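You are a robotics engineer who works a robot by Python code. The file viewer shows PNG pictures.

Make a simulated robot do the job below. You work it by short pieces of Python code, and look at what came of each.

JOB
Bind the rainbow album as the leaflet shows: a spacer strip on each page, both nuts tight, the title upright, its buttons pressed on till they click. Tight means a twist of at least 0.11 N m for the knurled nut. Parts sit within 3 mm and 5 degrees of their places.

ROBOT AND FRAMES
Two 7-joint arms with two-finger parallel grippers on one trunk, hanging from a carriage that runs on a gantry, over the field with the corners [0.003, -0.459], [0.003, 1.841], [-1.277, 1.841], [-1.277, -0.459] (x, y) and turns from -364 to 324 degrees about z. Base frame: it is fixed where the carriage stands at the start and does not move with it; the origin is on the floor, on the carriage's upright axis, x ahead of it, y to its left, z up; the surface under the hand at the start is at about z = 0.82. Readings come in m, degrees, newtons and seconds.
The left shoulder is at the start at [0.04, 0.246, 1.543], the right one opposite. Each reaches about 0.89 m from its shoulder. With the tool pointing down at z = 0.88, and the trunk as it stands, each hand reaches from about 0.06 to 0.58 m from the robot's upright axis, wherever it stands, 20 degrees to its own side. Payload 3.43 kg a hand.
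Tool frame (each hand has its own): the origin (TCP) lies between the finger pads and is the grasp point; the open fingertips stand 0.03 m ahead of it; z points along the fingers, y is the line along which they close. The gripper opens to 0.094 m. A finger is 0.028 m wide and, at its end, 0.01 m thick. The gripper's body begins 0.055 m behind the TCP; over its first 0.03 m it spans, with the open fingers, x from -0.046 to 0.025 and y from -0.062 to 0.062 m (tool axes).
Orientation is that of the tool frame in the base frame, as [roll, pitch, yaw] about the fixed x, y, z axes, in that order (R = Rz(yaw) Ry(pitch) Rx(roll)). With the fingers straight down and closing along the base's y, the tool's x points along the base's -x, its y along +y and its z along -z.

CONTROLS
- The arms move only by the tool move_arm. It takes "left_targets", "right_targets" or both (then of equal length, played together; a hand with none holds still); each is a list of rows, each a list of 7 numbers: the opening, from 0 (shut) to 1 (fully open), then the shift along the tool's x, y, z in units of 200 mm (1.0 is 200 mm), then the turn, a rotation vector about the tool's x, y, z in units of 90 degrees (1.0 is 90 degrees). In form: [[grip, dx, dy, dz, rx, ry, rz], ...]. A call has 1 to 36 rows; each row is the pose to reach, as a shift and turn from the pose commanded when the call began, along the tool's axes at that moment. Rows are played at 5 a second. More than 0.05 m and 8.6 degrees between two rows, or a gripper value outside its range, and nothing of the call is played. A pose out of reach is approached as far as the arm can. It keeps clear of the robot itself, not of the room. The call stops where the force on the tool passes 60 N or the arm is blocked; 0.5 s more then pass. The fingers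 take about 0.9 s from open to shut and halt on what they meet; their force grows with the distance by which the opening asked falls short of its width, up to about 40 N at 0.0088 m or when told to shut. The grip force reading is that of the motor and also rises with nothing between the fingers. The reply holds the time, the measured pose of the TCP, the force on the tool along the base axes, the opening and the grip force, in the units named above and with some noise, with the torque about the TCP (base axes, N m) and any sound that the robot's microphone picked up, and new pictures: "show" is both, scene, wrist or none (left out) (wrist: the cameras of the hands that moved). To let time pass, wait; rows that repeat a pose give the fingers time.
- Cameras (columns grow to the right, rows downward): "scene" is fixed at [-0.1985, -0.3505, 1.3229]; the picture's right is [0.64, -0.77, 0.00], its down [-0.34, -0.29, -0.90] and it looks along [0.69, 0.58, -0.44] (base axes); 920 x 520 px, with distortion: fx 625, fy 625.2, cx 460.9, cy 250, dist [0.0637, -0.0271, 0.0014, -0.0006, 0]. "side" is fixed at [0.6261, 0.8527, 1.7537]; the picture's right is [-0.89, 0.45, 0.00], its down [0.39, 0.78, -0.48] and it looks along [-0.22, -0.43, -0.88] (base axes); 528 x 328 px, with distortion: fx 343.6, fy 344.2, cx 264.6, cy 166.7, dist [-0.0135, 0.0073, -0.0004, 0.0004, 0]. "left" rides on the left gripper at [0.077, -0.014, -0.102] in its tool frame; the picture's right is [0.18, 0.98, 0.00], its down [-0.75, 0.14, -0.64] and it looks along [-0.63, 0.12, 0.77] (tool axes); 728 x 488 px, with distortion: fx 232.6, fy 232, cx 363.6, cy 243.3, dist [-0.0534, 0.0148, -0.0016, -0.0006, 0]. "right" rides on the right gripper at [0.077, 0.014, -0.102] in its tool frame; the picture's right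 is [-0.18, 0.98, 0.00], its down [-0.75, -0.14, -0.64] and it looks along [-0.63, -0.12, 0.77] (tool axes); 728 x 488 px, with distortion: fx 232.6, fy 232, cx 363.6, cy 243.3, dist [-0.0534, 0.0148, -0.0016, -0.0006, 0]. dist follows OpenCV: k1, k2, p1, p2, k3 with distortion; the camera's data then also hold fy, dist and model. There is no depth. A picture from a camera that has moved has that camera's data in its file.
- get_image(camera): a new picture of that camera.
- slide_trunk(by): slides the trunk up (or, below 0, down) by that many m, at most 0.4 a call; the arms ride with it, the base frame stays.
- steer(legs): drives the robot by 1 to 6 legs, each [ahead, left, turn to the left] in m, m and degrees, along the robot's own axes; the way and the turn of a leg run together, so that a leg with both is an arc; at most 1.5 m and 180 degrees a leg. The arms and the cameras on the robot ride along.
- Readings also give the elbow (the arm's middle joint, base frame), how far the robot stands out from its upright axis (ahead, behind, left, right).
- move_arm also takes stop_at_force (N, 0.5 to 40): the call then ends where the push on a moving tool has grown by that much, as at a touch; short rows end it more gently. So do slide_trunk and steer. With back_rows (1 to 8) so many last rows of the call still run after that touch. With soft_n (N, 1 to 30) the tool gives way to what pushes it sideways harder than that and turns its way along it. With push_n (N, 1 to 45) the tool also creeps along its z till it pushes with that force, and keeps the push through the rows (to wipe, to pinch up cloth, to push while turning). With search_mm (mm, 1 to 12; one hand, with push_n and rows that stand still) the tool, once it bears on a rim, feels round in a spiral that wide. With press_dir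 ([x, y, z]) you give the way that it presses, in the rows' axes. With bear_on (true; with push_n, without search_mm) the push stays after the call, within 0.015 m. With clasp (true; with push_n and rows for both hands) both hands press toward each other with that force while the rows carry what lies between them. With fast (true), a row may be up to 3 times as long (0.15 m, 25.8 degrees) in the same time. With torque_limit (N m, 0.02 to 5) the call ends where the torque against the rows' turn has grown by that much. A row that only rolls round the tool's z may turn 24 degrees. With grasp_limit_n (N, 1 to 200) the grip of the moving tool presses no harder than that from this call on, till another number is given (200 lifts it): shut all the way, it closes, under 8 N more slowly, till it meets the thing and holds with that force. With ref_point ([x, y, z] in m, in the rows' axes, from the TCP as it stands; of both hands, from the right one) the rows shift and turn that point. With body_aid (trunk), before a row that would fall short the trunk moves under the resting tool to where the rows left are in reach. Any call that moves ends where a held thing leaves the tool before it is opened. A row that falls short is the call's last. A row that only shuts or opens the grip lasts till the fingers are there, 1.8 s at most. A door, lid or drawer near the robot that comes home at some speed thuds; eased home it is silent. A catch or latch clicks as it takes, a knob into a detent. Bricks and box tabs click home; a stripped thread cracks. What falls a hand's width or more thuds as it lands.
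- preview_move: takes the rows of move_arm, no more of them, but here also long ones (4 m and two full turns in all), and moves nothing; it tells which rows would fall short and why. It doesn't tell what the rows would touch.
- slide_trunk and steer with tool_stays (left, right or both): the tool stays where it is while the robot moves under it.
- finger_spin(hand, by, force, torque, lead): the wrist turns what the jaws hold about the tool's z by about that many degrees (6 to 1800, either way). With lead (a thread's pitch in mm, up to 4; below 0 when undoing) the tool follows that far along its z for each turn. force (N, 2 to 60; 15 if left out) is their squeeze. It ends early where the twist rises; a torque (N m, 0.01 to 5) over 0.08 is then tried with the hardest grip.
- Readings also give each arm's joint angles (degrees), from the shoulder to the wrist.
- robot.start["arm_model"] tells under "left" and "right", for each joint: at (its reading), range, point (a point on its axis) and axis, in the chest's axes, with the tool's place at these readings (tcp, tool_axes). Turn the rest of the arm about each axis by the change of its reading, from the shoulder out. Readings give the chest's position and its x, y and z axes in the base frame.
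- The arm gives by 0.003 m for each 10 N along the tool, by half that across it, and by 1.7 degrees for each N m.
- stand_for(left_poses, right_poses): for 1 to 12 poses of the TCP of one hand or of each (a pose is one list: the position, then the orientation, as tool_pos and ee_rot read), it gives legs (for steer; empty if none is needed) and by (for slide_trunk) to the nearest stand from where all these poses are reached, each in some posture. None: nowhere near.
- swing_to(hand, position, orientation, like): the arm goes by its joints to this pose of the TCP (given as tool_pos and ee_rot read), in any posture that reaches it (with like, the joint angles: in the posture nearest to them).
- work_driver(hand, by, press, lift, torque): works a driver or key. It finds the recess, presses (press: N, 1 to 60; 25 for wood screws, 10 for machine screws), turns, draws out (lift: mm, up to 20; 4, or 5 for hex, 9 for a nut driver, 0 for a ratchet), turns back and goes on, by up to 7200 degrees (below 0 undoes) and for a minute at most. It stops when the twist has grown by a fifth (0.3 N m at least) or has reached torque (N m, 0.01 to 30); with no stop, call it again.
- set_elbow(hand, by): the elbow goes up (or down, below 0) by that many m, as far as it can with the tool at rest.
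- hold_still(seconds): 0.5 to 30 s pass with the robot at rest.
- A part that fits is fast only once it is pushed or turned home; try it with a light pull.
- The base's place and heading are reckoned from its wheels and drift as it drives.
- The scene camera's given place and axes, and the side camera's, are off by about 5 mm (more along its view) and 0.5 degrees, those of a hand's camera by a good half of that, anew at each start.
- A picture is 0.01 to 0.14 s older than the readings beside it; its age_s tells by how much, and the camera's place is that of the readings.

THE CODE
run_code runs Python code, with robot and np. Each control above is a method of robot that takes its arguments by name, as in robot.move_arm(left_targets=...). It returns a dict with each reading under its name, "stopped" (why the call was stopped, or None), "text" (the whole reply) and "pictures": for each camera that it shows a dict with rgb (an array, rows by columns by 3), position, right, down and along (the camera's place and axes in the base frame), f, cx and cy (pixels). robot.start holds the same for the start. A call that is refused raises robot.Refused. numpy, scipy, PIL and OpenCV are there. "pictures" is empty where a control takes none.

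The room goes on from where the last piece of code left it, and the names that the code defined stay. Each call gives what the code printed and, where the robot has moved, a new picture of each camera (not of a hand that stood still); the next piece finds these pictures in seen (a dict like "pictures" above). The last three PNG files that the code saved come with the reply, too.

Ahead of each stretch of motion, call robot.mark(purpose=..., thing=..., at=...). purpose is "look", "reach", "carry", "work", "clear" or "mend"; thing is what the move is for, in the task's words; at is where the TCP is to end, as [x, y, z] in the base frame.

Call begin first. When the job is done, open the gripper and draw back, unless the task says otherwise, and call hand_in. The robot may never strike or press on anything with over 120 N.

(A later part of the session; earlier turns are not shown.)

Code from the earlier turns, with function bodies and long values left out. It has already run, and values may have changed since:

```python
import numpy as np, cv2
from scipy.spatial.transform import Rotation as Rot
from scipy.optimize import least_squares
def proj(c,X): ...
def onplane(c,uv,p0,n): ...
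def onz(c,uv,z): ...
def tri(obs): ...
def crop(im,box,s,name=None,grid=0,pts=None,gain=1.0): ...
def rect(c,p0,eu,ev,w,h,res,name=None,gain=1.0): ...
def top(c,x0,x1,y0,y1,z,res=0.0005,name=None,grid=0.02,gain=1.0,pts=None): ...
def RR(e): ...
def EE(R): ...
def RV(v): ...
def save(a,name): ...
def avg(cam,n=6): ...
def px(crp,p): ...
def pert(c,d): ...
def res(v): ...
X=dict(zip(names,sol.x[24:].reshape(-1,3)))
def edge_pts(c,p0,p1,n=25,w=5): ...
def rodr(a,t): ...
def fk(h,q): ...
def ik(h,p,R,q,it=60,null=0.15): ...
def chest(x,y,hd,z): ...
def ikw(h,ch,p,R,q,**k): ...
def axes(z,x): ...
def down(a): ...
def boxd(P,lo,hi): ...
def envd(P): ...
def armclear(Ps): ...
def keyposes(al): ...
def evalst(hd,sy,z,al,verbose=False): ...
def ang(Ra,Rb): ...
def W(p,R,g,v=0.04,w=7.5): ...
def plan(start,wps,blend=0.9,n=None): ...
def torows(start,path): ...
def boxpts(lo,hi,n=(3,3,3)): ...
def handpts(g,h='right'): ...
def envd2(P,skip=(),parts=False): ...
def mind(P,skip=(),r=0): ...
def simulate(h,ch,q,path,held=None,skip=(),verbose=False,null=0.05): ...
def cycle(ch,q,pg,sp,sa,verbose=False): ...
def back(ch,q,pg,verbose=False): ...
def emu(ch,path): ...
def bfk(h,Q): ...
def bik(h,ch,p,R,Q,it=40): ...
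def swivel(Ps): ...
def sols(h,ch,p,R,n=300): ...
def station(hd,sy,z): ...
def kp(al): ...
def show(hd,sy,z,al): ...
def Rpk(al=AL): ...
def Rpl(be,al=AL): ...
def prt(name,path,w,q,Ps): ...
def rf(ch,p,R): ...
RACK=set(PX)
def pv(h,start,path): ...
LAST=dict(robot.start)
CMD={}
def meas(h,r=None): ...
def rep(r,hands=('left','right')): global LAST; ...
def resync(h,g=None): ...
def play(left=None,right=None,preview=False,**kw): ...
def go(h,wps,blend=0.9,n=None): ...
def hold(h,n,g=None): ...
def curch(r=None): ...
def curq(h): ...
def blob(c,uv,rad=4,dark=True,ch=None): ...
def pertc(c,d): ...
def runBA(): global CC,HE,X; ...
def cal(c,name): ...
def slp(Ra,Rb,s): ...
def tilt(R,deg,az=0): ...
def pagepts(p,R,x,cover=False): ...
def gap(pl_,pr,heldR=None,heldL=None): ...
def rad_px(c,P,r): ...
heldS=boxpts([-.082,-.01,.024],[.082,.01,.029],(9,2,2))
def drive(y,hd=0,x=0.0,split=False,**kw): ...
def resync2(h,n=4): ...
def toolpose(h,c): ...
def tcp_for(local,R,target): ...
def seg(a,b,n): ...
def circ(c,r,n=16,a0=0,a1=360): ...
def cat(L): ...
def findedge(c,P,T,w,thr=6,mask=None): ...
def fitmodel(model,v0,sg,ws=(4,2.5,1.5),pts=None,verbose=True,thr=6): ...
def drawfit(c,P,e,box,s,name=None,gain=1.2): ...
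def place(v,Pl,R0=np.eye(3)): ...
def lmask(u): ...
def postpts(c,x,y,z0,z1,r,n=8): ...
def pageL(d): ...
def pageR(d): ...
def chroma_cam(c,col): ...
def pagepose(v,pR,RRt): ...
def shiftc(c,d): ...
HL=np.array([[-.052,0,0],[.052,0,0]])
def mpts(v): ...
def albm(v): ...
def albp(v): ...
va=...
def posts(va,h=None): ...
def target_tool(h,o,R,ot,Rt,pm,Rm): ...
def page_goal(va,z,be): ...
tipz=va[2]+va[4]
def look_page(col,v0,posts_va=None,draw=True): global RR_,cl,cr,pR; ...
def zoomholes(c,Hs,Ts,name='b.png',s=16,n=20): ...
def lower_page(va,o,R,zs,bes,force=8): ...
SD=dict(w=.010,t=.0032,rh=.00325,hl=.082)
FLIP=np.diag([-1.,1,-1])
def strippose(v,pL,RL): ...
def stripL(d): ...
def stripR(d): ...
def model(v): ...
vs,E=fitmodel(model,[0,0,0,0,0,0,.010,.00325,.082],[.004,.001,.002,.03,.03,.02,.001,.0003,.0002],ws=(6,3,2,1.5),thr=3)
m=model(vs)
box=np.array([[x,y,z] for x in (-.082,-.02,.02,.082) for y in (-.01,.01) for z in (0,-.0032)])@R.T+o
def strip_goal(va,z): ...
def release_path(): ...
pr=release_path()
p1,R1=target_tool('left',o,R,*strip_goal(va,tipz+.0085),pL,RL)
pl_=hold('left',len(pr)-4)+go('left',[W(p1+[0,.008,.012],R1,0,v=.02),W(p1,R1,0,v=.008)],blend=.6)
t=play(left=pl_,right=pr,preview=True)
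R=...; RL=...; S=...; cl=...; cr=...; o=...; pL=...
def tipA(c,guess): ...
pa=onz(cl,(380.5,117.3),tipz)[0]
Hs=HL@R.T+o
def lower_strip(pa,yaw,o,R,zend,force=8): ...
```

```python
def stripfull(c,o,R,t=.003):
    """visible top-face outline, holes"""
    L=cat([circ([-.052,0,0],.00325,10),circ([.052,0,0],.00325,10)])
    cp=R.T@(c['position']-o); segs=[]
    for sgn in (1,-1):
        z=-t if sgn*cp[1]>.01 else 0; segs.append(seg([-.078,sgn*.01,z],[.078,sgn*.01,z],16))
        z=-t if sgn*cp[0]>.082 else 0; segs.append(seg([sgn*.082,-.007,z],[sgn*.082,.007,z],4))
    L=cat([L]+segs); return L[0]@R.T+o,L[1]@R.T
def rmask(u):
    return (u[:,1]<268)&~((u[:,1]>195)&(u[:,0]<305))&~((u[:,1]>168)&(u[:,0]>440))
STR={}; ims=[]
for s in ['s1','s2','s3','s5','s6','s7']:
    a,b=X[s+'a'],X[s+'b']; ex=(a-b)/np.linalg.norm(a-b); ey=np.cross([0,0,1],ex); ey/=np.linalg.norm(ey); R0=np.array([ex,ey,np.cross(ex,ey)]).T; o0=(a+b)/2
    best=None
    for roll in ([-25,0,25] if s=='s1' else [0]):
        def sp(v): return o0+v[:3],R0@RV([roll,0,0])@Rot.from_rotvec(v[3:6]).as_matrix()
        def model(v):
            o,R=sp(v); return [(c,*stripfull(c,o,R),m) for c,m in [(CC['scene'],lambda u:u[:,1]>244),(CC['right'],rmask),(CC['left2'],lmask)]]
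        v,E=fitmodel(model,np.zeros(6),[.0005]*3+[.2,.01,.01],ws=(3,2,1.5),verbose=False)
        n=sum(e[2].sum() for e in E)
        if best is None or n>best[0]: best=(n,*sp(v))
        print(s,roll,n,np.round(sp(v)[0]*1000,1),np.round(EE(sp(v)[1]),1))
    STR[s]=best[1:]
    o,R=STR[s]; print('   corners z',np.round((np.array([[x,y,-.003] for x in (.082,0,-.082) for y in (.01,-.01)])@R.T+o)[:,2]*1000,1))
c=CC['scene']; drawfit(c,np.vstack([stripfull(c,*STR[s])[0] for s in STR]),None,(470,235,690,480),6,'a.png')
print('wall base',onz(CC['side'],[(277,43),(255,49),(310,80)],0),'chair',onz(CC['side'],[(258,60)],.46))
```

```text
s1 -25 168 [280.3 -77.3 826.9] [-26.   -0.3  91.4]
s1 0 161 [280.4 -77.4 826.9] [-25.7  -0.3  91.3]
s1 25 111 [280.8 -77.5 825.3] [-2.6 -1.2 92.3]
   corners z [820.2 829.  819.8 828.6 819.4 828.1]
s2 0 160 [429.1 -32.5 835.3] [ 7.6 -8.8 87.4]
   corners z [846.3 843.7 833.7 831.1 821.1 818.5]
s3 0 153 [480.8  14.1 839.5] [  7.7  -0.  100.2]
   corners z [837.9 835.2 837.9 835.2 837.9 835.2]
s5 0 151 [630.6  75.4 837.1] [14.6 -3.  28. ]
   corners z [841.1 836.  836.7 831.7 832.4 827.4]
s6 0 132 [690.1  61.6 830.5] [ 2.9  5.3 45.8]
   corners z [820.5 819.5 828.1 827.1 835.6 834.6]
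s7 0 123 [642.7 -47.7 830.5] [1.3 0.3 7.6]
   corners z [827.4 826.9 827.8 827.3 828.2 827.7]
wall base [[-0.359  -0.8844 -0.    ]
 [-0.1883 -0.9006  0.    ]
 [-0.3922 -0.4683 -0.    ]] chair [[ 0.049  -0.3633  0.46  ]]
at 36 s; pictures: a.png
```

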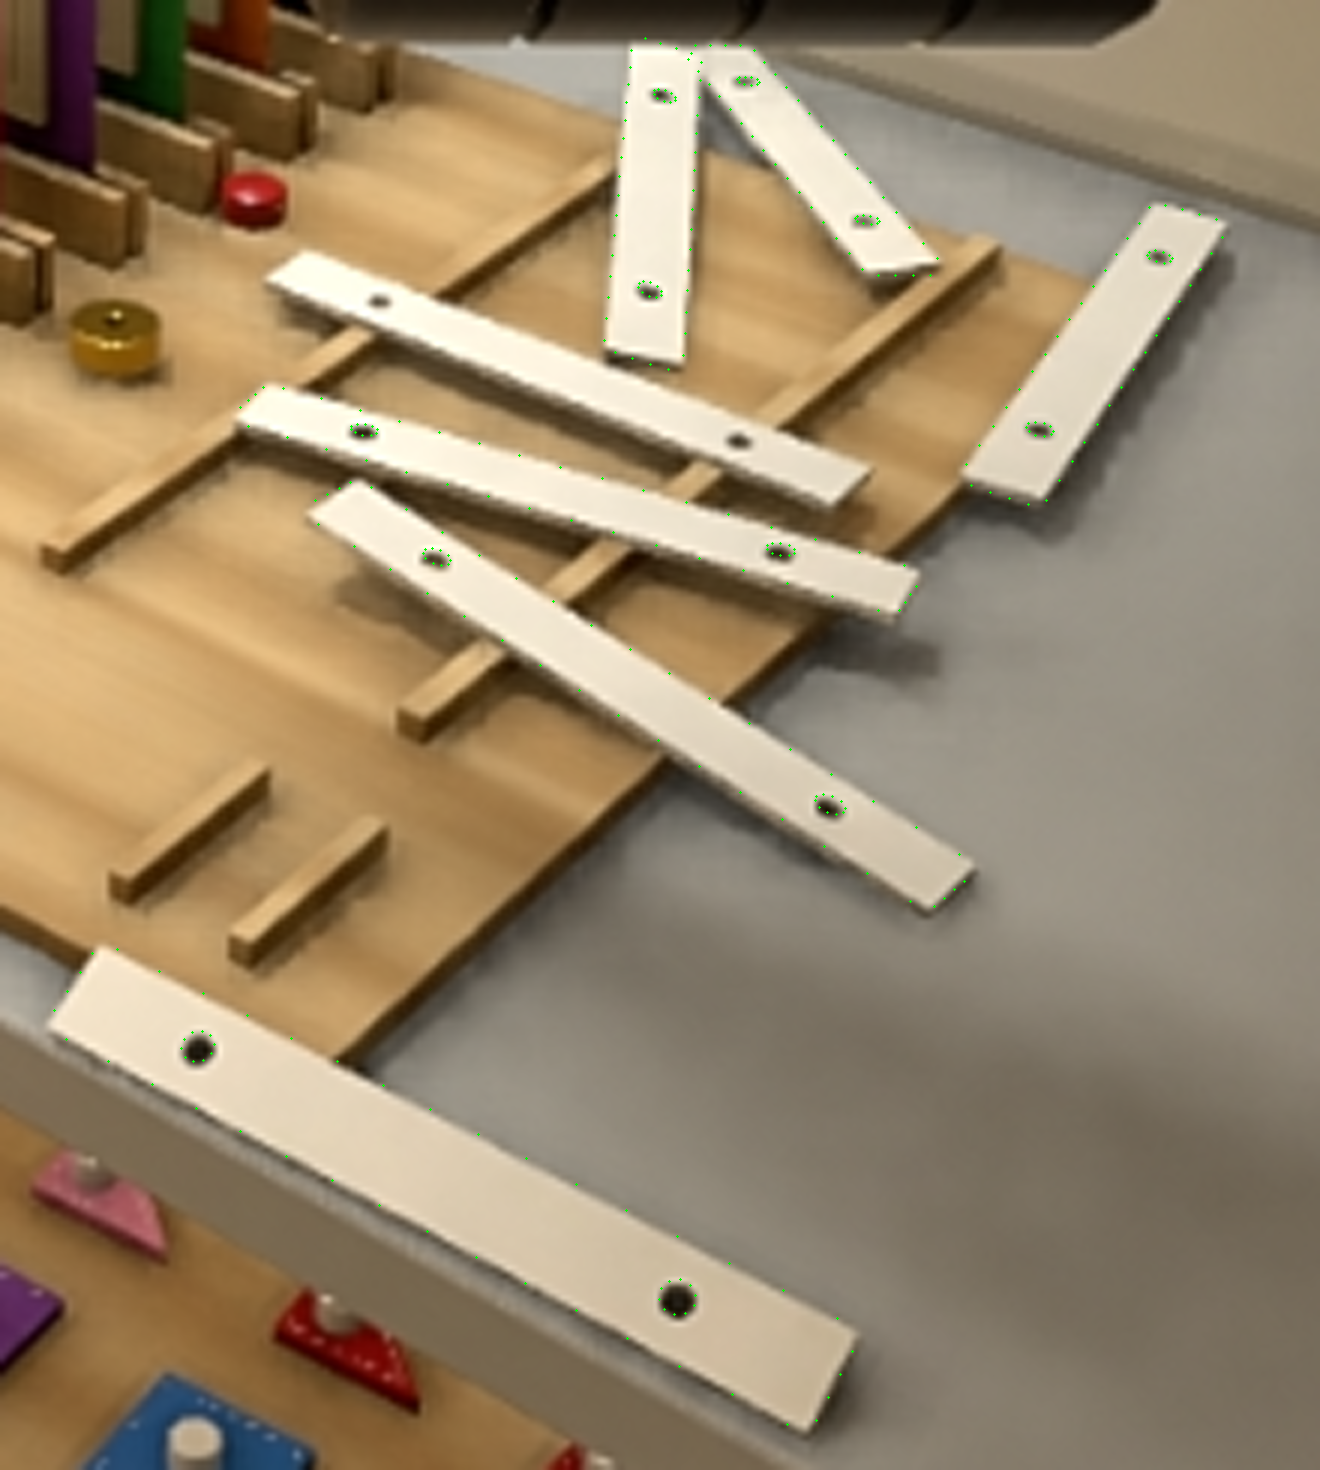

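```python
def rfw(p,R,ch=None):
    o,Rc=ch or curch(); return np.array([o[0],o[1],0])+Rc@np.array(p),Rc@R
def pad(a,n): return a+[a[-1]]*(n-len(a))
def depart(azs,xl=.42,xr=.45,right=True):
    """after a strip: open, rise, turn both hands for the next grips"""
    p,R=CMD['left']['p'],CMD['left']['R']
    pe,Re=rfw([xl,.17,1.05],tilt(down(azs),6))
    pl_=[(p,R,.29)]+plan(W(p,R,.29),[W(p+[0,0,.05],R,.31,v=.025),W(pe,Re,.34)])
    p,R=CMD['right']['p'],CMD['right']['R']
    pe,Re=rfw([xr,-.22,1.075],RV([0,0,-25])@Rpk())
    pr=go('right',[W([.275,p[1]-.07,1.0],slp(R,Re,.35),.22),W([.36,p[1]-.16,1.085],slp(R,Re,.75),.25),W(pe,Re,.25)])
    return pl_,pr
def check(pl_,pr,hl=None,hr=None,skl=(),skr=()):
    ok=True
    for h,p,hd,sk in (('left',pl_,hl,skl),('right',pr,hr,skr)):
        if p is None: continue
        q,w,Ps=simulate(h,curch(),curq(h),p,hd,skip=sk,null=.07); prt(h,p,w,q,Ps)
        ok&=all(w[k][0]>=6 for k in w if k in('arm','body','fin','held'))
    g=gap(pl_ or hold('left',1),pr or hold('right',1),hr,hl); t=play(left=pl_,right=pr,preview=True); print('gap',min(g),t)
    return ok and min(g)>20 and 'every row' in t
pl_,pr=depart(87.4)
if check(pl_,pr,skl=('album','board')):
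    robot.mark(purpose='clear',thing='spacer strip',at=pl_[-1][0].tolist())
    r=play(left=pl_,right=pr)
    S={k:avg(k,3) for k in ['left']}; top(cal(S['left'],'left'),.29,.51,.50,.72,.84,0.0003,'a.png')
```

```text
left     18 err 0@0 lim 17@6 arm 161leaf@0 body 104table@0 fin 20table@0 [85, 36, -113, 110, -64, -18, 69] [0.33 0.99 1.43]
right    15 err 0@0 lim 18@0 arm 111yel@8 body 34yel@11 fin 26album@0 [1, 48, -14, 103, -52, 7, 30] [0.07 0.08 1.24]
gap 92 every row is in reach
t 40.0 stopped=None base [-0.0, 0.577, -0.5] chest z 1.4735
 left pos [419.9, 743.9, 1050.8] rot [174.1, -0.2, 86.9] F [0.5, 0.7, -1.0] M [0.01, -0.01, -0.01] open 0.0309 grip 0.1 q [85, 36, -113, 110, -64, -18, 69] dev [-0.9, 1.9, 0.8] [-0.1, 0.1, -0.0]
 right pos [447.9, 353.1, 1075.1] rot [-180.0, 59.8, -115.3] F [0.2, -0.6, 0.3] M [-0.01, 0.02, -0.03] open 0.0234 grip 0.0 q [-1, 42, -6, 102, -61, 3, 26] dev [0.5, 1.3, 0.1] [-0.2, 0.1, 0.2]
  left joints allow a turn about the tool's z of: [250.0, -110.0]
  right joints allow a turn about the tool's z of: [150.0, -210.0]
at 40 s; pictures: scene, right, left, side, a.png
```

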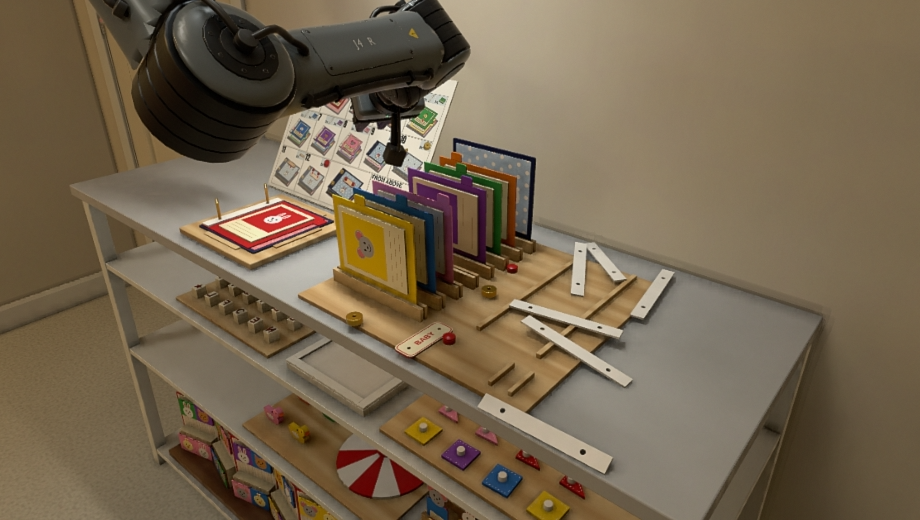

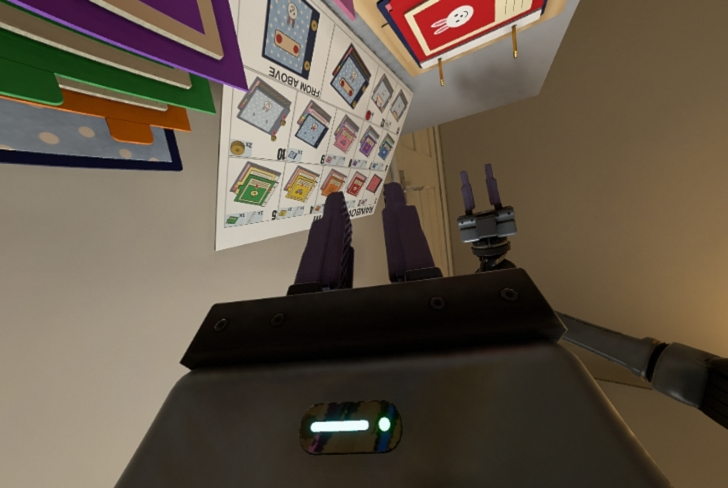

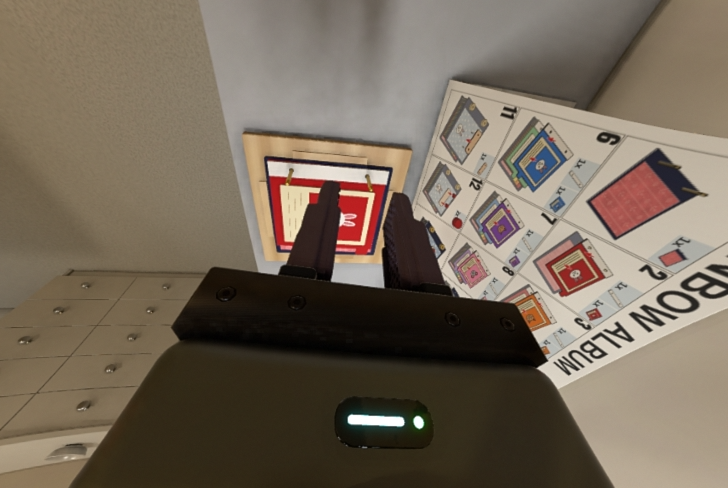

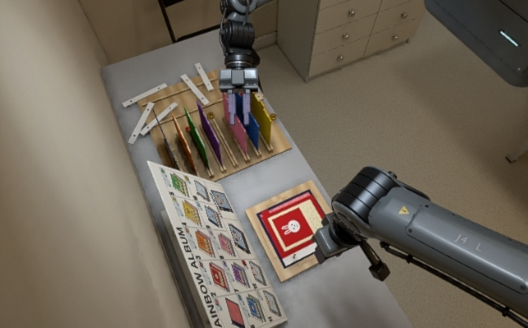

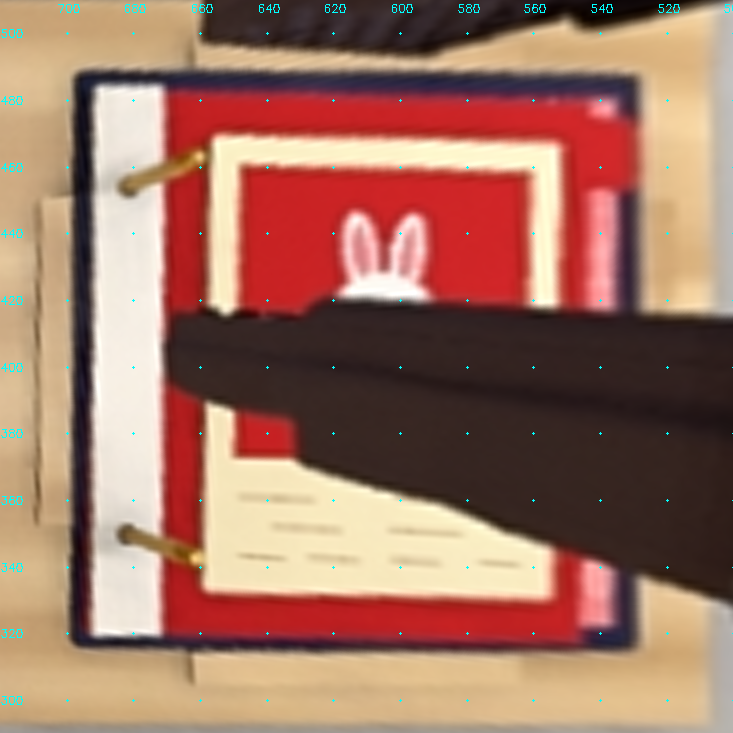

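```python
def drive(y,hd=0,x=-0.002,split=False,**kw):
    ch0=np.array(LAST['chest position']); h0=LAST['robot x, y, heading'][2]; x0,y0=ch0[:2]
    dev={h:(meas(h)[0]-CMD[h]['p'],meas(h)[1]@CMD[h]['R'].T) for h in CMD}; old={h:meas(h) for h in CMD}
    d=RV([0,0,-h0])@np.array([x-x0,y-y0,0]); th=np.radians(hd-h0)
    if split=='after': legs=[[d[0],d[1],0],[0,0,hd-h0]]
    elif split=='before':
        d=RV([0,0,-hd])@np.array([x-x0,y-y0,0]); legs=[[0,0,hd-h0],[d[0],d[1],0]]
    else:
        v=d[:2] if abs(th)<1e-6 else np.linalg.solve(np.array([[np.sin(th),-(1-np.cos(th))],[1-np.cos(th),np.sin(th)]])/th,d[:2])
        legs=[[v[0],v[1],hd-h0]]
    r=robot.steer(legs=[[float(a) for a in l] for l in legs],**kw)
    for h in CMD:
        p,R=meas(h,r); CMD[h]['p']=p-0.5*dev[h][0]*[0,0,1]; CMD[h]['R']=R
    rep(r); return r
def loc_pts(c,names,rads,d0=np.zeros(3),draw=None,tol=2.0):
    """floor-plane shift (dx,dy,dyaw about the marks' middle) from map to present readings, by dark holes"""
    Pm=np.array([X[k] for k in names]); ctr=Pm.mean(0)
    T=lambda d,P:(np.atleast_2d(P)-ctr)@RV([0,0,np.degrees(d[2])]).T+ctr+[d[0],d[1],0]
    g=cv2.GaussianBlur(c['rgb'].astype(np.float32).mean(2),(0,0),1.2)-cv2.GaussianBlur(c['rgb'].astype(np.float32).mean(2),(0,0),3.5)
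    best=None
    for dx in np.arange(-.012,.0121,.001):
        for dy in np.arange(-.012,.0121,.001):
            u=proj(c,T(d0+[dx,dy,0],Pm)).astype(np.float32); s=cv2.remap(g,u[:,0][None],u[:,1][None],cv2.INTER_LINEAR).clip(-25,25).sum()
            if best is None or s<best[0]: best=(s,d0+[dx,dy,0])
    d=best[1]; U=[];I=[]
    for i,k in enumerate(names):
        P=T(d,Pm[i])[0]; u=proj(c,P)[0]; b=blob(c,u,max(rad_px(c,P,rads[i]),2))
        if b is not None and np.linalg.norm(b-u)<3.5: U.append(b); I.append(i)
    U=np.array(U); sol=least_squares(lambda z:np.r_[((proj(c,T(z,Pm[I]))-U)/.4).ravel(),z[2]/.02],d,loss='soft_l1',x_scale=.001); d=sol.x
    print(' loc',np.round(d[:2]*1000,1),'yaw %.2f'%np.degrees(d[2]),{names[i]:np.round(e,1).tolist() for i,e in zip(I,proj(c,T(d,Pm[I]))-U)})
    return (lambda P:T(d,P)),np.degrees(d[2])
def visible(c,names,mask=lmask):
    out=[]
    for k in names:
        if (X[k]-c['position'])@c['along']<.05: continue
        u=proj(c,X[k])[0]
        if 12<u[0]<716 and 12<u[1]<476 and mask(u+np.array([[0,0],[5,0],[-5,0],[0,5],[0,-5]])).all(): out.append(k)
    return out
robot.mark(purpose='reach',thing='spacer strip',at=[.429,-.0325,.861])
r=drive(-.205)
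cl=cal(avg('left',5),'left')
LEFTS=['s1','s2','s3','s5','s6','s7']
names=visible(cl,[s+e for s in LEFTS for e in 'ab']+['t1','t2']); print(names)
T,dyaw=loc_pts(cl,names,[.0033 if k[0]=='s' else .0025 for k in names])
crop(cl['rgb'],(150,0,650,300),3,'a.png',pts=proj(cl,T([X[k] for k in names])),gain=1.2)
```

```text
t 44.2 stopped=None base [-0.0022, -0.2019, 0.3] chest z 1.4734
 left pos [416.2, -31.7, 1051.4] rot [174.0, -0.3, 87.5] F [0.4, -0.4, 0.1] M [0.0, -0.04, 0.02] open 0.0309 grip 0.0 q [85, 36, -113, 110, -64, -18, 69] dev [0.0, 0.0, 0.4] [0.0, 0.0, 0.0]
 right pos [446.2, -420.0, 1075.0] rot [180.0, 60.0, -115.1] F [-0.3, 0.6, -0.6] M [-0.01, 0.01, 0.04] open 0.0234 grip 0.1 q [-1, 42, -6, 102, -61, 3, 26] dev [0.0, 0.0, 0.1] [0.0, 0.0, 0.0]
['s1a', 's1b', 's2a', 's2b', 's3a', 's3b', 's5a', 's5b', 's6a', 's6b', 's7a', 's7b']
 loc [-0.2 -0.4] yaw -0.01 {'s1a': [0.3, -0.1], 's1b': [0.1, 0.1], 's2a': [-0.0, -0.2], 's2b': [-0.2, 0.2], 's3a': [-0.2, -0.2], 's3b': [-0.1, -0.0], 's5a': [0.4, -0.3], 's5b': [-0.1, 0.4], 's6a': [0.3, -0.1], 's6b': [-0.1, 0.2], 's7a': [-0.2, 0.5], 's7b': [-0.0, 0.4]}
at 44 s; pictures: scene, right, left, side, a.png
```

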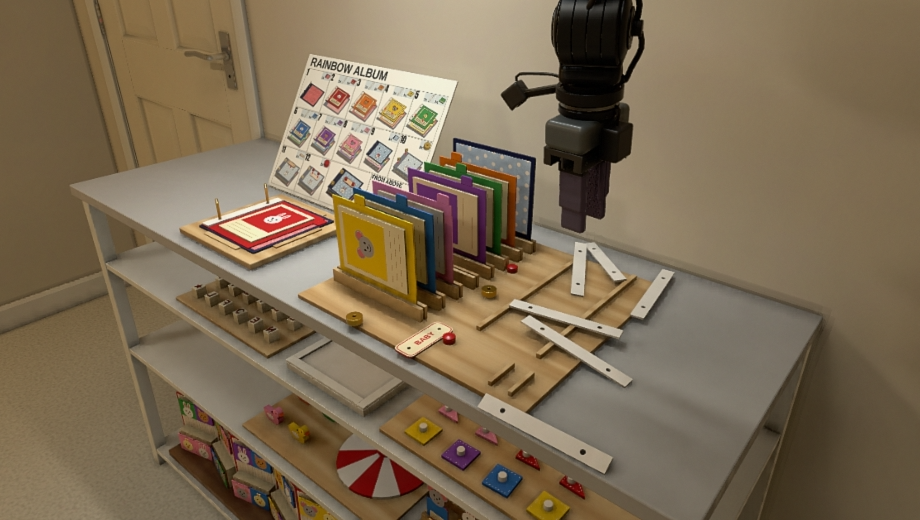

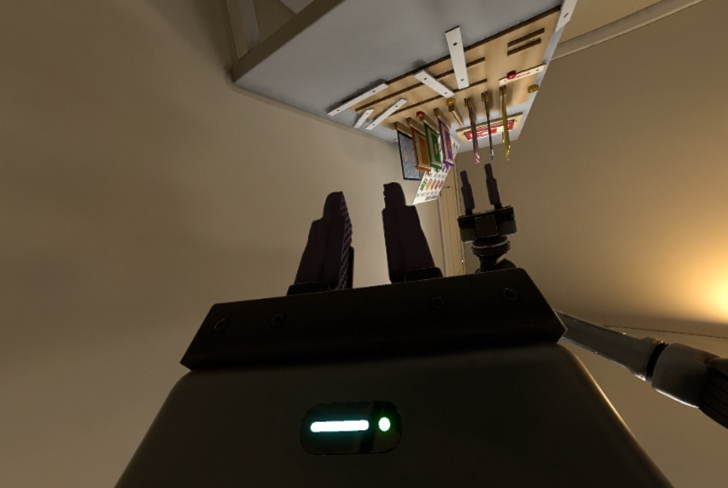

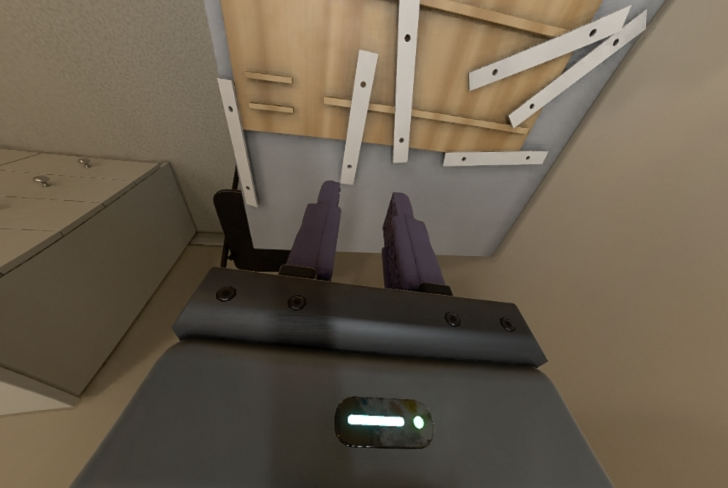

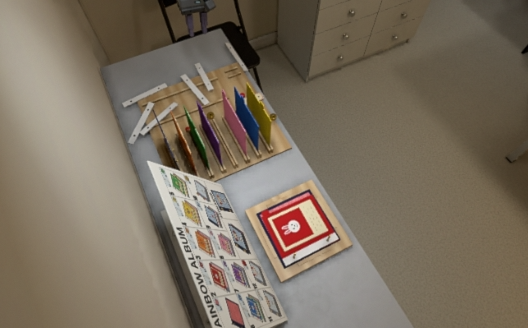

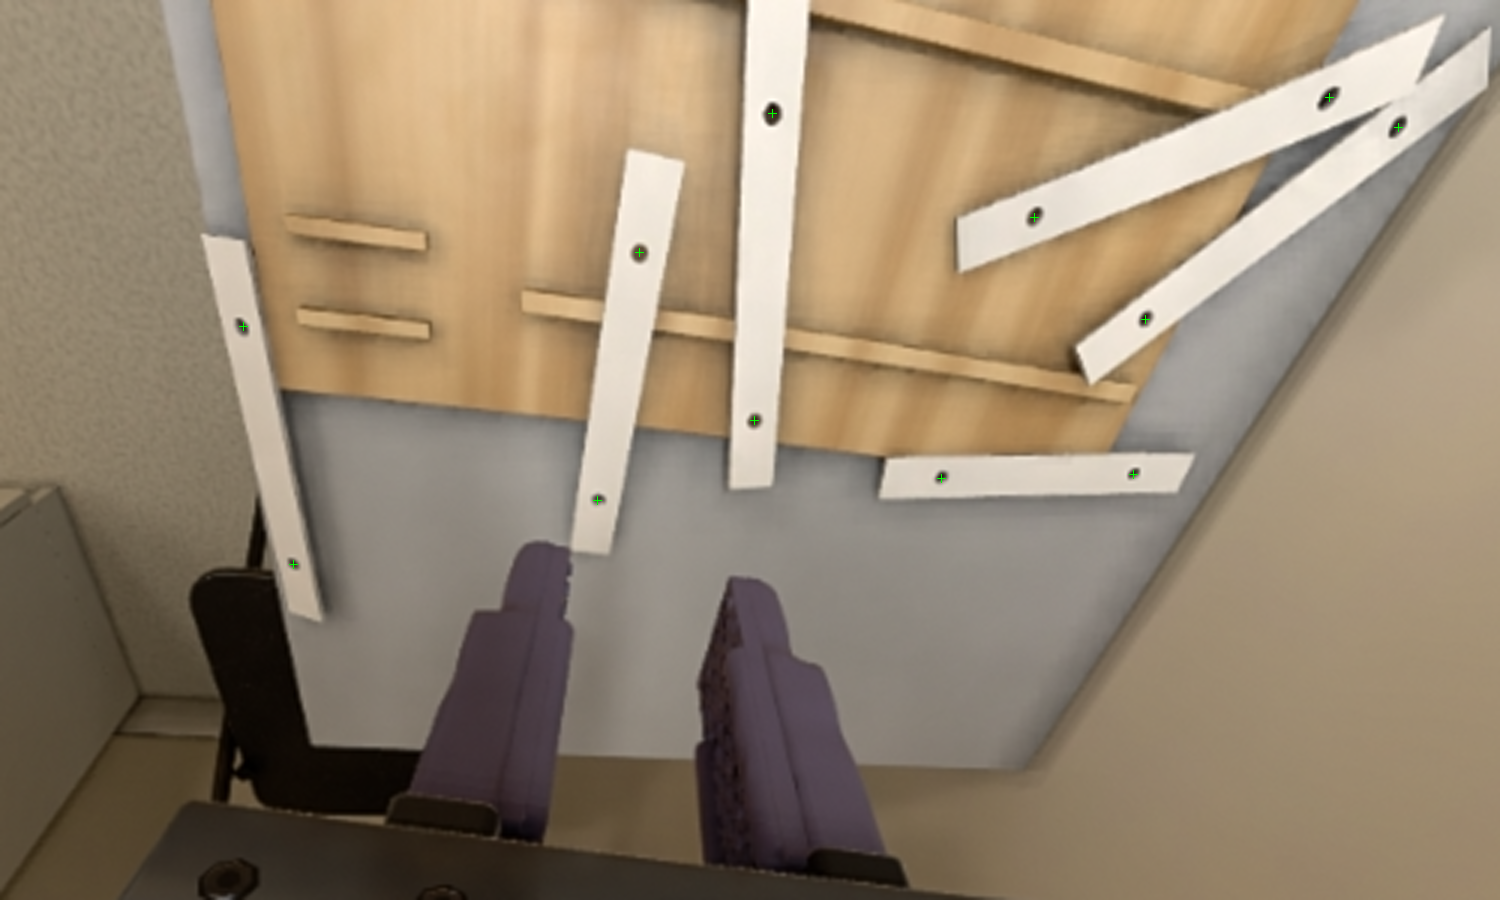

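```python
L3=cl; T3=T
def strip_grip(s,T,roll=0,flip=False,depth=.0045,shift=0):
    a,b=T([X[s+'a'],X[s+'b']]); ex=(a-b)/np.linalg.norm(a-b); ey=np.cross([0,0,1],ex); ey/=np.linalg.norm(ey)
    R=np.array([ex,ey,np.cross(ex,ey)]).T@RV([roll,0,0]); Rt=axes(-R[:,2],-ex if flip else ex)
    return (a+b)/2+ex*shift+R[:,2]*(.030-depth),Rt
def pick_strip(gp,Rg,g=.33,go_=True):
    up=-Rg[:,2]
    p1=go('left',[W(gp+up*.06,Rg,g),W(gp+up*.012,Rg,g,v=.025)],blend=.7)
    ok=check(p1+[(gp,Rg,g)],None,skl=('tray','table'))
    if not(ok and go_): return None
    r=play(left=p1)
    dev=meas('left')[0]-CMD['left']['p']; gp=gp-0.7*dev
    r=play(left=go('left',[W(gp,Rg,g,v=.005)],blend=.3),stop_at_force=4)
    if r['stopped'] is None: r=play(left=hold('left',1,0),grasp_limit_n=20)
    return r
gp,Rg=strip_grip('s2',T,depth=.0043); print(gp,EE(Rg))
r=pick_strip(gp,Rg)
def look_strip(v0=np.zeros(6),draw=True,n=5):
    global cl,pL,RL
    c=avg('left',n); cl=cal(c,'left'); pL,RL=toolpose('left',c)
    def model(v):
        o,R=strippose(v,pL,RL); L=stripL(SD); return [(cl,L[0]@R.T+o,L[1]@R.T,None)]
    v0=np.array(v0,float); o,R=strippose(v0,pL,RL); u=proj(cl,HL[0]@R.T+o)[0]
    best=None
    for dx in np.arange(-.008,.0081,.001):
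        for dy in (-.0015,-.0007,0,.0007):
            vv=v0+[dx,dy,0,0,0,0]; c_,P,Tt,_=model(vv)[0]; e,nn,ok=findedge(cl,P[:28],Tt[:28],1.5,3); sc=ok.sum()
            if best is None or sc>best[0]: best=(sc,vv)
    v,E=fitmodel(model,best[1],[.004,.001,.0015,.04,.03,.02],ws=(4,3,2,1.5),thr=3)
    print(' strip in hand',np.round(v[:3]*1000,1),np.round(np.degrees(v[3:]),2))
    if draw: drawfit(cl,model(v)[0][1],E[0],(320,20,440,290),4,'a.png')
    return v
vs=look_strip()
```

```text
[ 0.4281 -0.0369  0.8601] [180.      -8.9281  87.5091]
left     8 err 0@0 lim 20@0 arm 197pin@7 body 125blu@7 fin 185slots@7 [63, 16, -116, 68, -57, -19, 53] [0.33 0.12 1.31]
gap 257 every row is in reach
t 46.1 stopped=None base [-0.0022, -0.2023, 0.3] chest z 1.4742
 left pos [427.4, -39.3, 872.5] rot [-179.7, -8.8, 87.3] F [0.1, 0.2, 0.4] M [0.01, 0.0, 0.02] open 0.0309 grip 0.0 q [66, 16, -120, 71, -56, -16, 57] dev [-0.7, -0.6, 0.6] [-0.1, 0.3, -0.2]
  left joints allow a turn about the tool's z of: [240.0, -310.0]
t 47.8 stopped=stopped in row 4 (left hand): the force on the tool changed by as much as was asked; the commanded pose now lies on the row's line, as far along as the tool got base [-0.0022, -0.2023, 0.3] chest z 1.4742
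 left pos [428.1, -38.4, 859.1] rot [-179.7, -8.8, 87.3] F [0.4, 0.3, 0.0] M [-0.01, 0.01, 0.01] open 0.0309 grip 0.0 q [65, 15, -121, 69, -55, -15, 55] dev [-0.5, -2.0, -0.6] [-0.1, 0.3, -0.2]
  left joints allow a turn about the tool's z of: [240.0, -300.0]
  stopped in row 4 (left hand): the force on the tool changed by as much as was asked; the commanded pose now lies on the row's line, as far along as the tool got
 edges [69] median px 0.13 sd [ 0.03  0.05  0.2  38.57  3.04  0.88]
 strip in hand [-1.  -0.  -0.8] [-2.51 -0.06 -0.19]
at 48 s; pictures: scene, left, side, a.png
```

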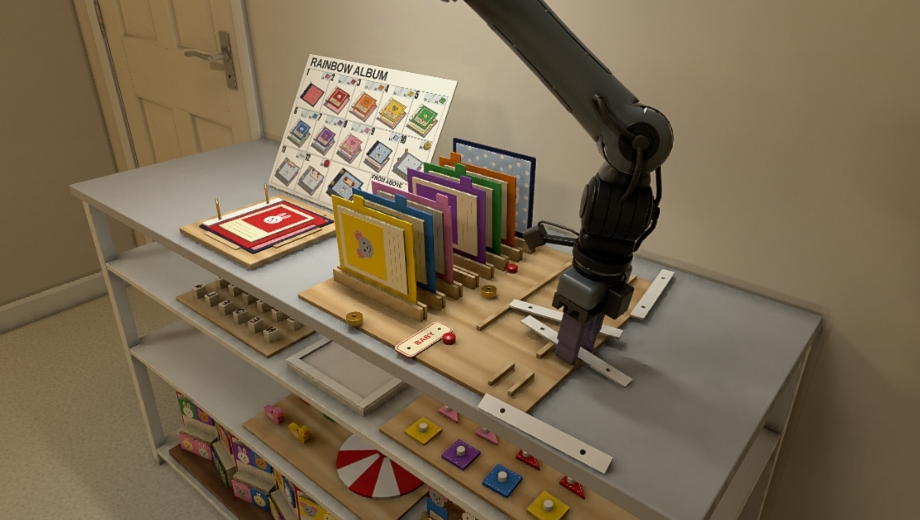

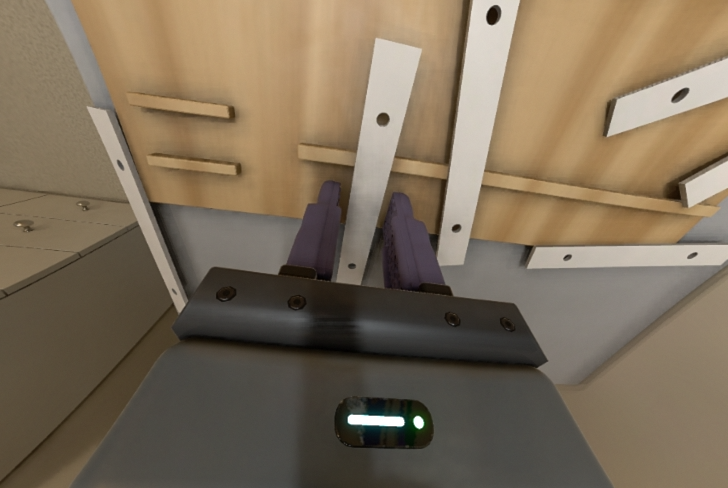

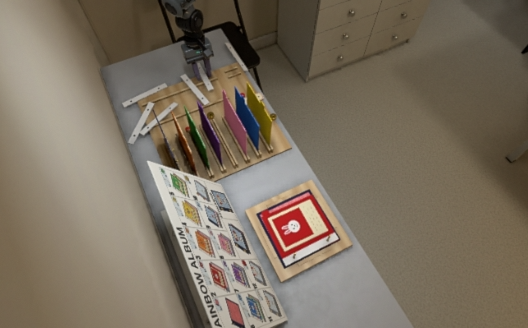

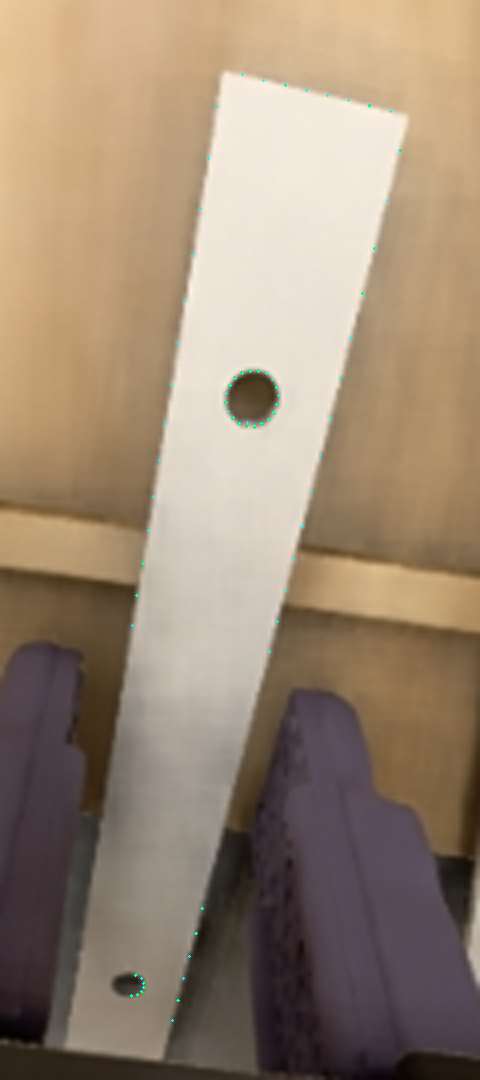

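```python
resync('left'); 
def drive2(wps,**kw):
    x0,y0=LAST['chest position'][:2]; h0=np.degrees(np.arctan2(LAST['chest axes'][0][1],LAST['chest axes'][0][0])); legs=[]
    for x,y,hd in wps:
        d=RV([0,0,-h0])@np.array([x-x0,y-y0,0]); th=np.radians(hd-h0)
        v=d[:2] if abs(th)<1e-6 else np.linalg.solve(np.array([[np.sin(th),-(1-np.cos(th))],[1-np.cos(th),np.sin(th)]])/th,d[:2])
        legs.append([float(v[0]),float(v[1]),float(hd-h0)]); x0,y0,h0=x,y,hd
    r=robot.steer(legs=legs,**kw)
    for h in CMD: p,R=meas(h,r); CMD[h]['p']=p-[0,0,.0004]; CMD[h]['R']=R
    rep(r); return r
def curch(r=None):
    r=r or LAST; a=r['chest axes'][0]; return np.array(r['chest position'],float),RV([0,0,np.degrees(np.arctan2(a[1],a[0]))])
print(LAST['chest axes'],LAST['chest position'])
def lift_strip():
    p0,R0=CMD['left']['p'],CMD['left']['R']; pe,Re=rfw([.405,.17,1.05],tilt(down(180),6))
    return plan(W(p0,R0,0),[W(p0+[0,0,.045],R0,0,v=.02),W(np.r_[.4*p0[:2]+.6*pe[:2],1.02],slp(R0,Re,.6),0),W(pe,Re,0)])
r=play(left=hold('left',1,0),grasp_limit_n=20)
path=lift_strip()
if .016<r['left_opening']<.022 and check(path,None,heldS,skl=('tray','table')):
    robot.mark(purpose='carry',thing='spacer strip',at=path[-1][0].tolist())
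    r=play(left=path); vs=look_strip(vs)
```

```text
[[1.0, 0.0, 0.0], [0.0, 1.0, 0.0], [0.0, 0.0, 1.0]] [-0.0027, -0.2022, 1.4742]
t 49.0 stopped=None base [-0.0022, -0.2023, 0.3] chest z 1.4742
 left pos [427.3, -37.3, 859.6] rot [-179.7, -8.8, 87.3] F [0.0, 0.1, 0.0] M [0.0, -0.01, 0.04] open 0.0189 grip 19.3 q [65, 15, -121, 69, -55, -15, 55] dev [-0.8, 1.1, 0.5] [0.0, 0.0, 0.0]
  left_mean force: [0.11, -0.09, 0.15]
  right_mean force: [-0.09, -0.11, -0.2]
  left joints allow a turn about the tool's z of: [240.0, -300.0]
left     17 err 0@0 lim 11@16 arm 201pin@0 body 126blu@0 fin 188slots@0 held 121slots@0 [78, 39, -105, 111, -70, -23, 161] [0.31 0.23 1.41]
gap 258 every row is in reach
t 52.7 stopped=None base [-0.0022, -0.2023, 0.3] chest z 1.4739
 left pos [402.8, -31.8, 1050.0] rot [-179.8, 6.2, 179.7] F [-0.4, -0.1, -0.1] M [0.04, -0.04, -0.02] open 0.0189 grip 18.8 q [71, 40, -97, 111, -75, -26, 158] dev [0.5, 0.4, 0.0] [-0.2, -0.2, -0.3]
  left joints allow a turn about the tool's z of: [340.0, -10.0]
 edges [67] median px 0.12 sd [ 0.03  0.05  0.15 24.32  2.39  0.8 ]
 strip in hand [-1.7 -0.6 -1.2] [-0.27 -0.02  0.39]
at 53 s; pictures: scene, left, side, a.png
```

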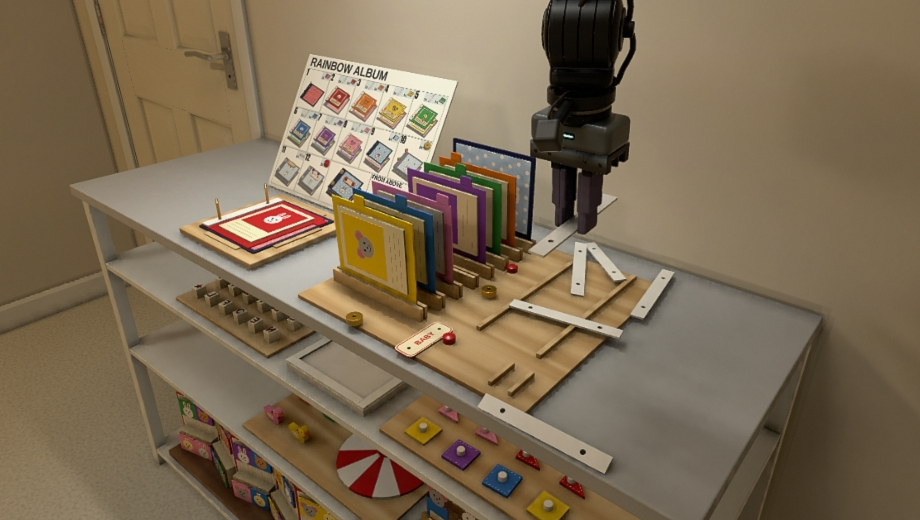

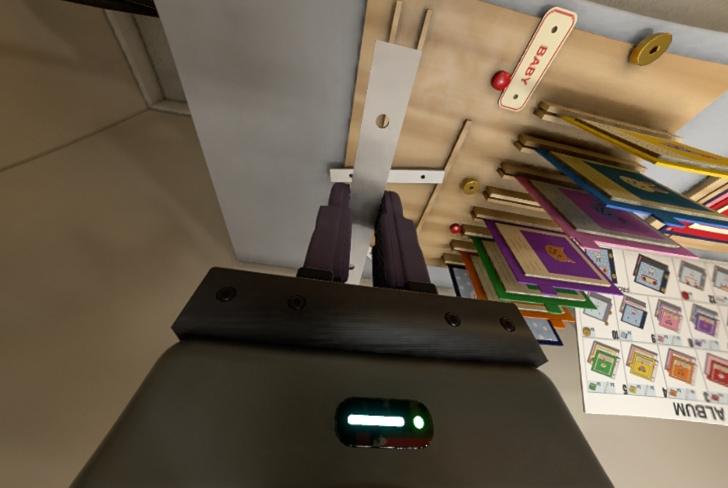

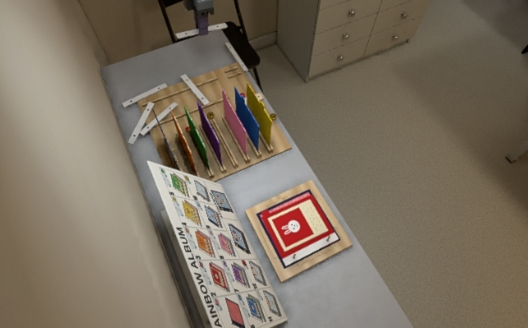

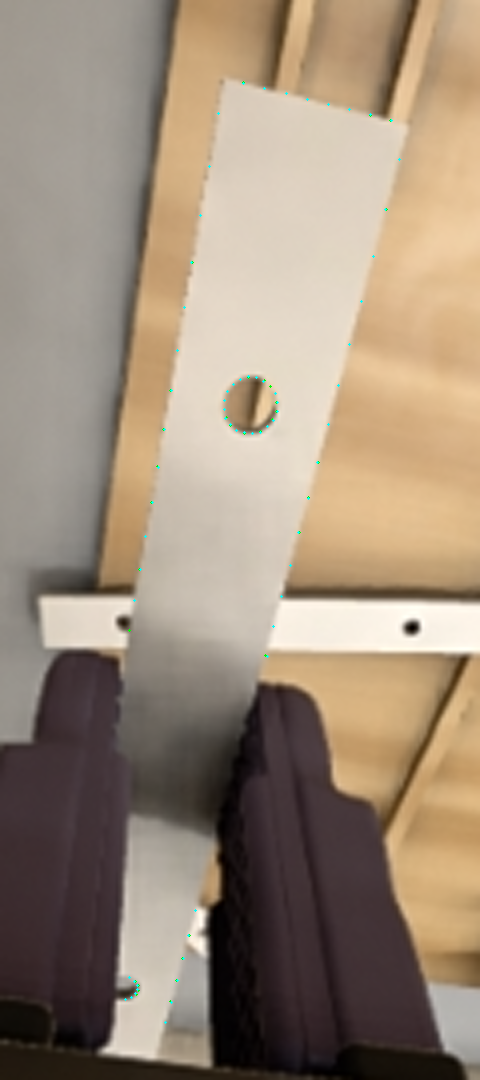

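```python
L4=cl
PX=dict(yel=.3553,blu=.3950,pin=.4348,red=.4748,pur=.5147,gre=.5548,ora=.5950,cov=.6365)
def prepick(pg,z=.952,y=.188):
    pk=np.array([PX[pg]-.001,y,z]); Rk=Rpk(); pre=pk-.055*Rk[:,2]
    p0=CMD['right']['p']
    path=go('right',[W([pre[0],pre[1]-.02,pre[2]+.035],Rk,.25),W(pre,Rk,.25,v=.02)],blend=.7)
    if check(None,path,heldS): play(right=path)
    return pk
robot.mark(purpose='reach',thing='orange page',at=[.594,.188,.952])
r=drive2([(-.026,-.09,25),(-.002,.12,25)])
if r['stopped'] is None: pk=prepick('ora')
def loc_page(pg,pk,draw=True):
    c=cal(avg('right',5),'right'); ks=[k for k in RACK if abs(PX[k]-PX[pg])<.13]
    def edges(k,d):
        x=PX[k]+d[0]; y=(.1775 if k=='cov' else .1838)+d[1]; zt=(.9977 if k=='cov' else .977)+d[2]; t=.0015 if k=='cov' else .001
        s=1 if c['position'][0]<x else -1
        L=[seg([x+s*t,y,.87],[x+s*t,y,.945],10)]
        if k!=pg: L.append(seg([x+s*t,y+.004,zt],[x+s*t,y+.03,zt],4))
        return cat(L)
    def model(v): return [(c,*edges(k,v),lambda u:~((u[:,1]>180)&(u[:,0]>300)&(u[:,0]<440))&(u[:,1]<265)) for k in ks]
    v,E=fitmodel(model,[0,0,0],[.003,.003,.001],ws=(6,4,2.5),thr=3); print(' rack shift',np.round(v*1000,1))
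    if draw: drawfit(c,np.vstack([edges(k,v)[0] for k in ks]),None,(150,0,600,280),3,'a.png',gain=1.8)
    return v
dv=loc_page('ora',pk)
```

```text
t 55.9 stopped=None base [-0.0052, 0.1241, 24.9] chest z 1.4754
 left pos [289.8, 448.9, 1050.8] rot [-180.0, 6.1, -154.9] F [0.1, -0.1, 0.0] M [-0.01, -0.04, 0.0] open 0.0189 grip 19.0 q [71, 40, -97, 111, -75, -26, 159] dev [0.0, 0.0, 0.4] [0.0, 0.0, 0.0]
 right pos [497.8, 112.7, 1075.2] rot [-180.0, 59.8, -90.0] F [-0.6, 1.0, 0.9] M [-0.01, 0.0, 0.0] open 0.0234 grip 0.0 q [-1, 41, -6, 101, -61, 3, 26] dev [0.0, 0.0, 0.4] [0.0, 0.0, 0.0]
right    7 err 0@0 lim 24@0 arm 151wall@4 body 79cov@6 fin 10ora@6 [25, 36, -31, 61, -55, 16, 10] [ 0.35 -0.19  1.23]
gap 314 every row is in reach
t 57.7 stopped=None base [-0.0058, 0.1254, 25.0] chest z 1.4754
 right pos [593.2, 141.2, 980.4] rot [-180.0, 59.9, -90.0] F [-1.0, 0.5, -0.5] M [0.0, 0.01, -0.02] open 0.0234 grip 0.1 q [24, 33, -24, 59, -60, 11, 6] dev [-0.8, 0.8, 0.9] [-0.1, -0.0, 0.0]
  right joints allow a turn about the tool's z of: [190.0, -250.0]
 edges [10, 10, 10, 12] median px 0.46 sd [0.05 0.16 0.13]
 rack shift [-1.3  1.3  0.6]
at 58 s; pictures: scene, right, left, side, a.png
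```

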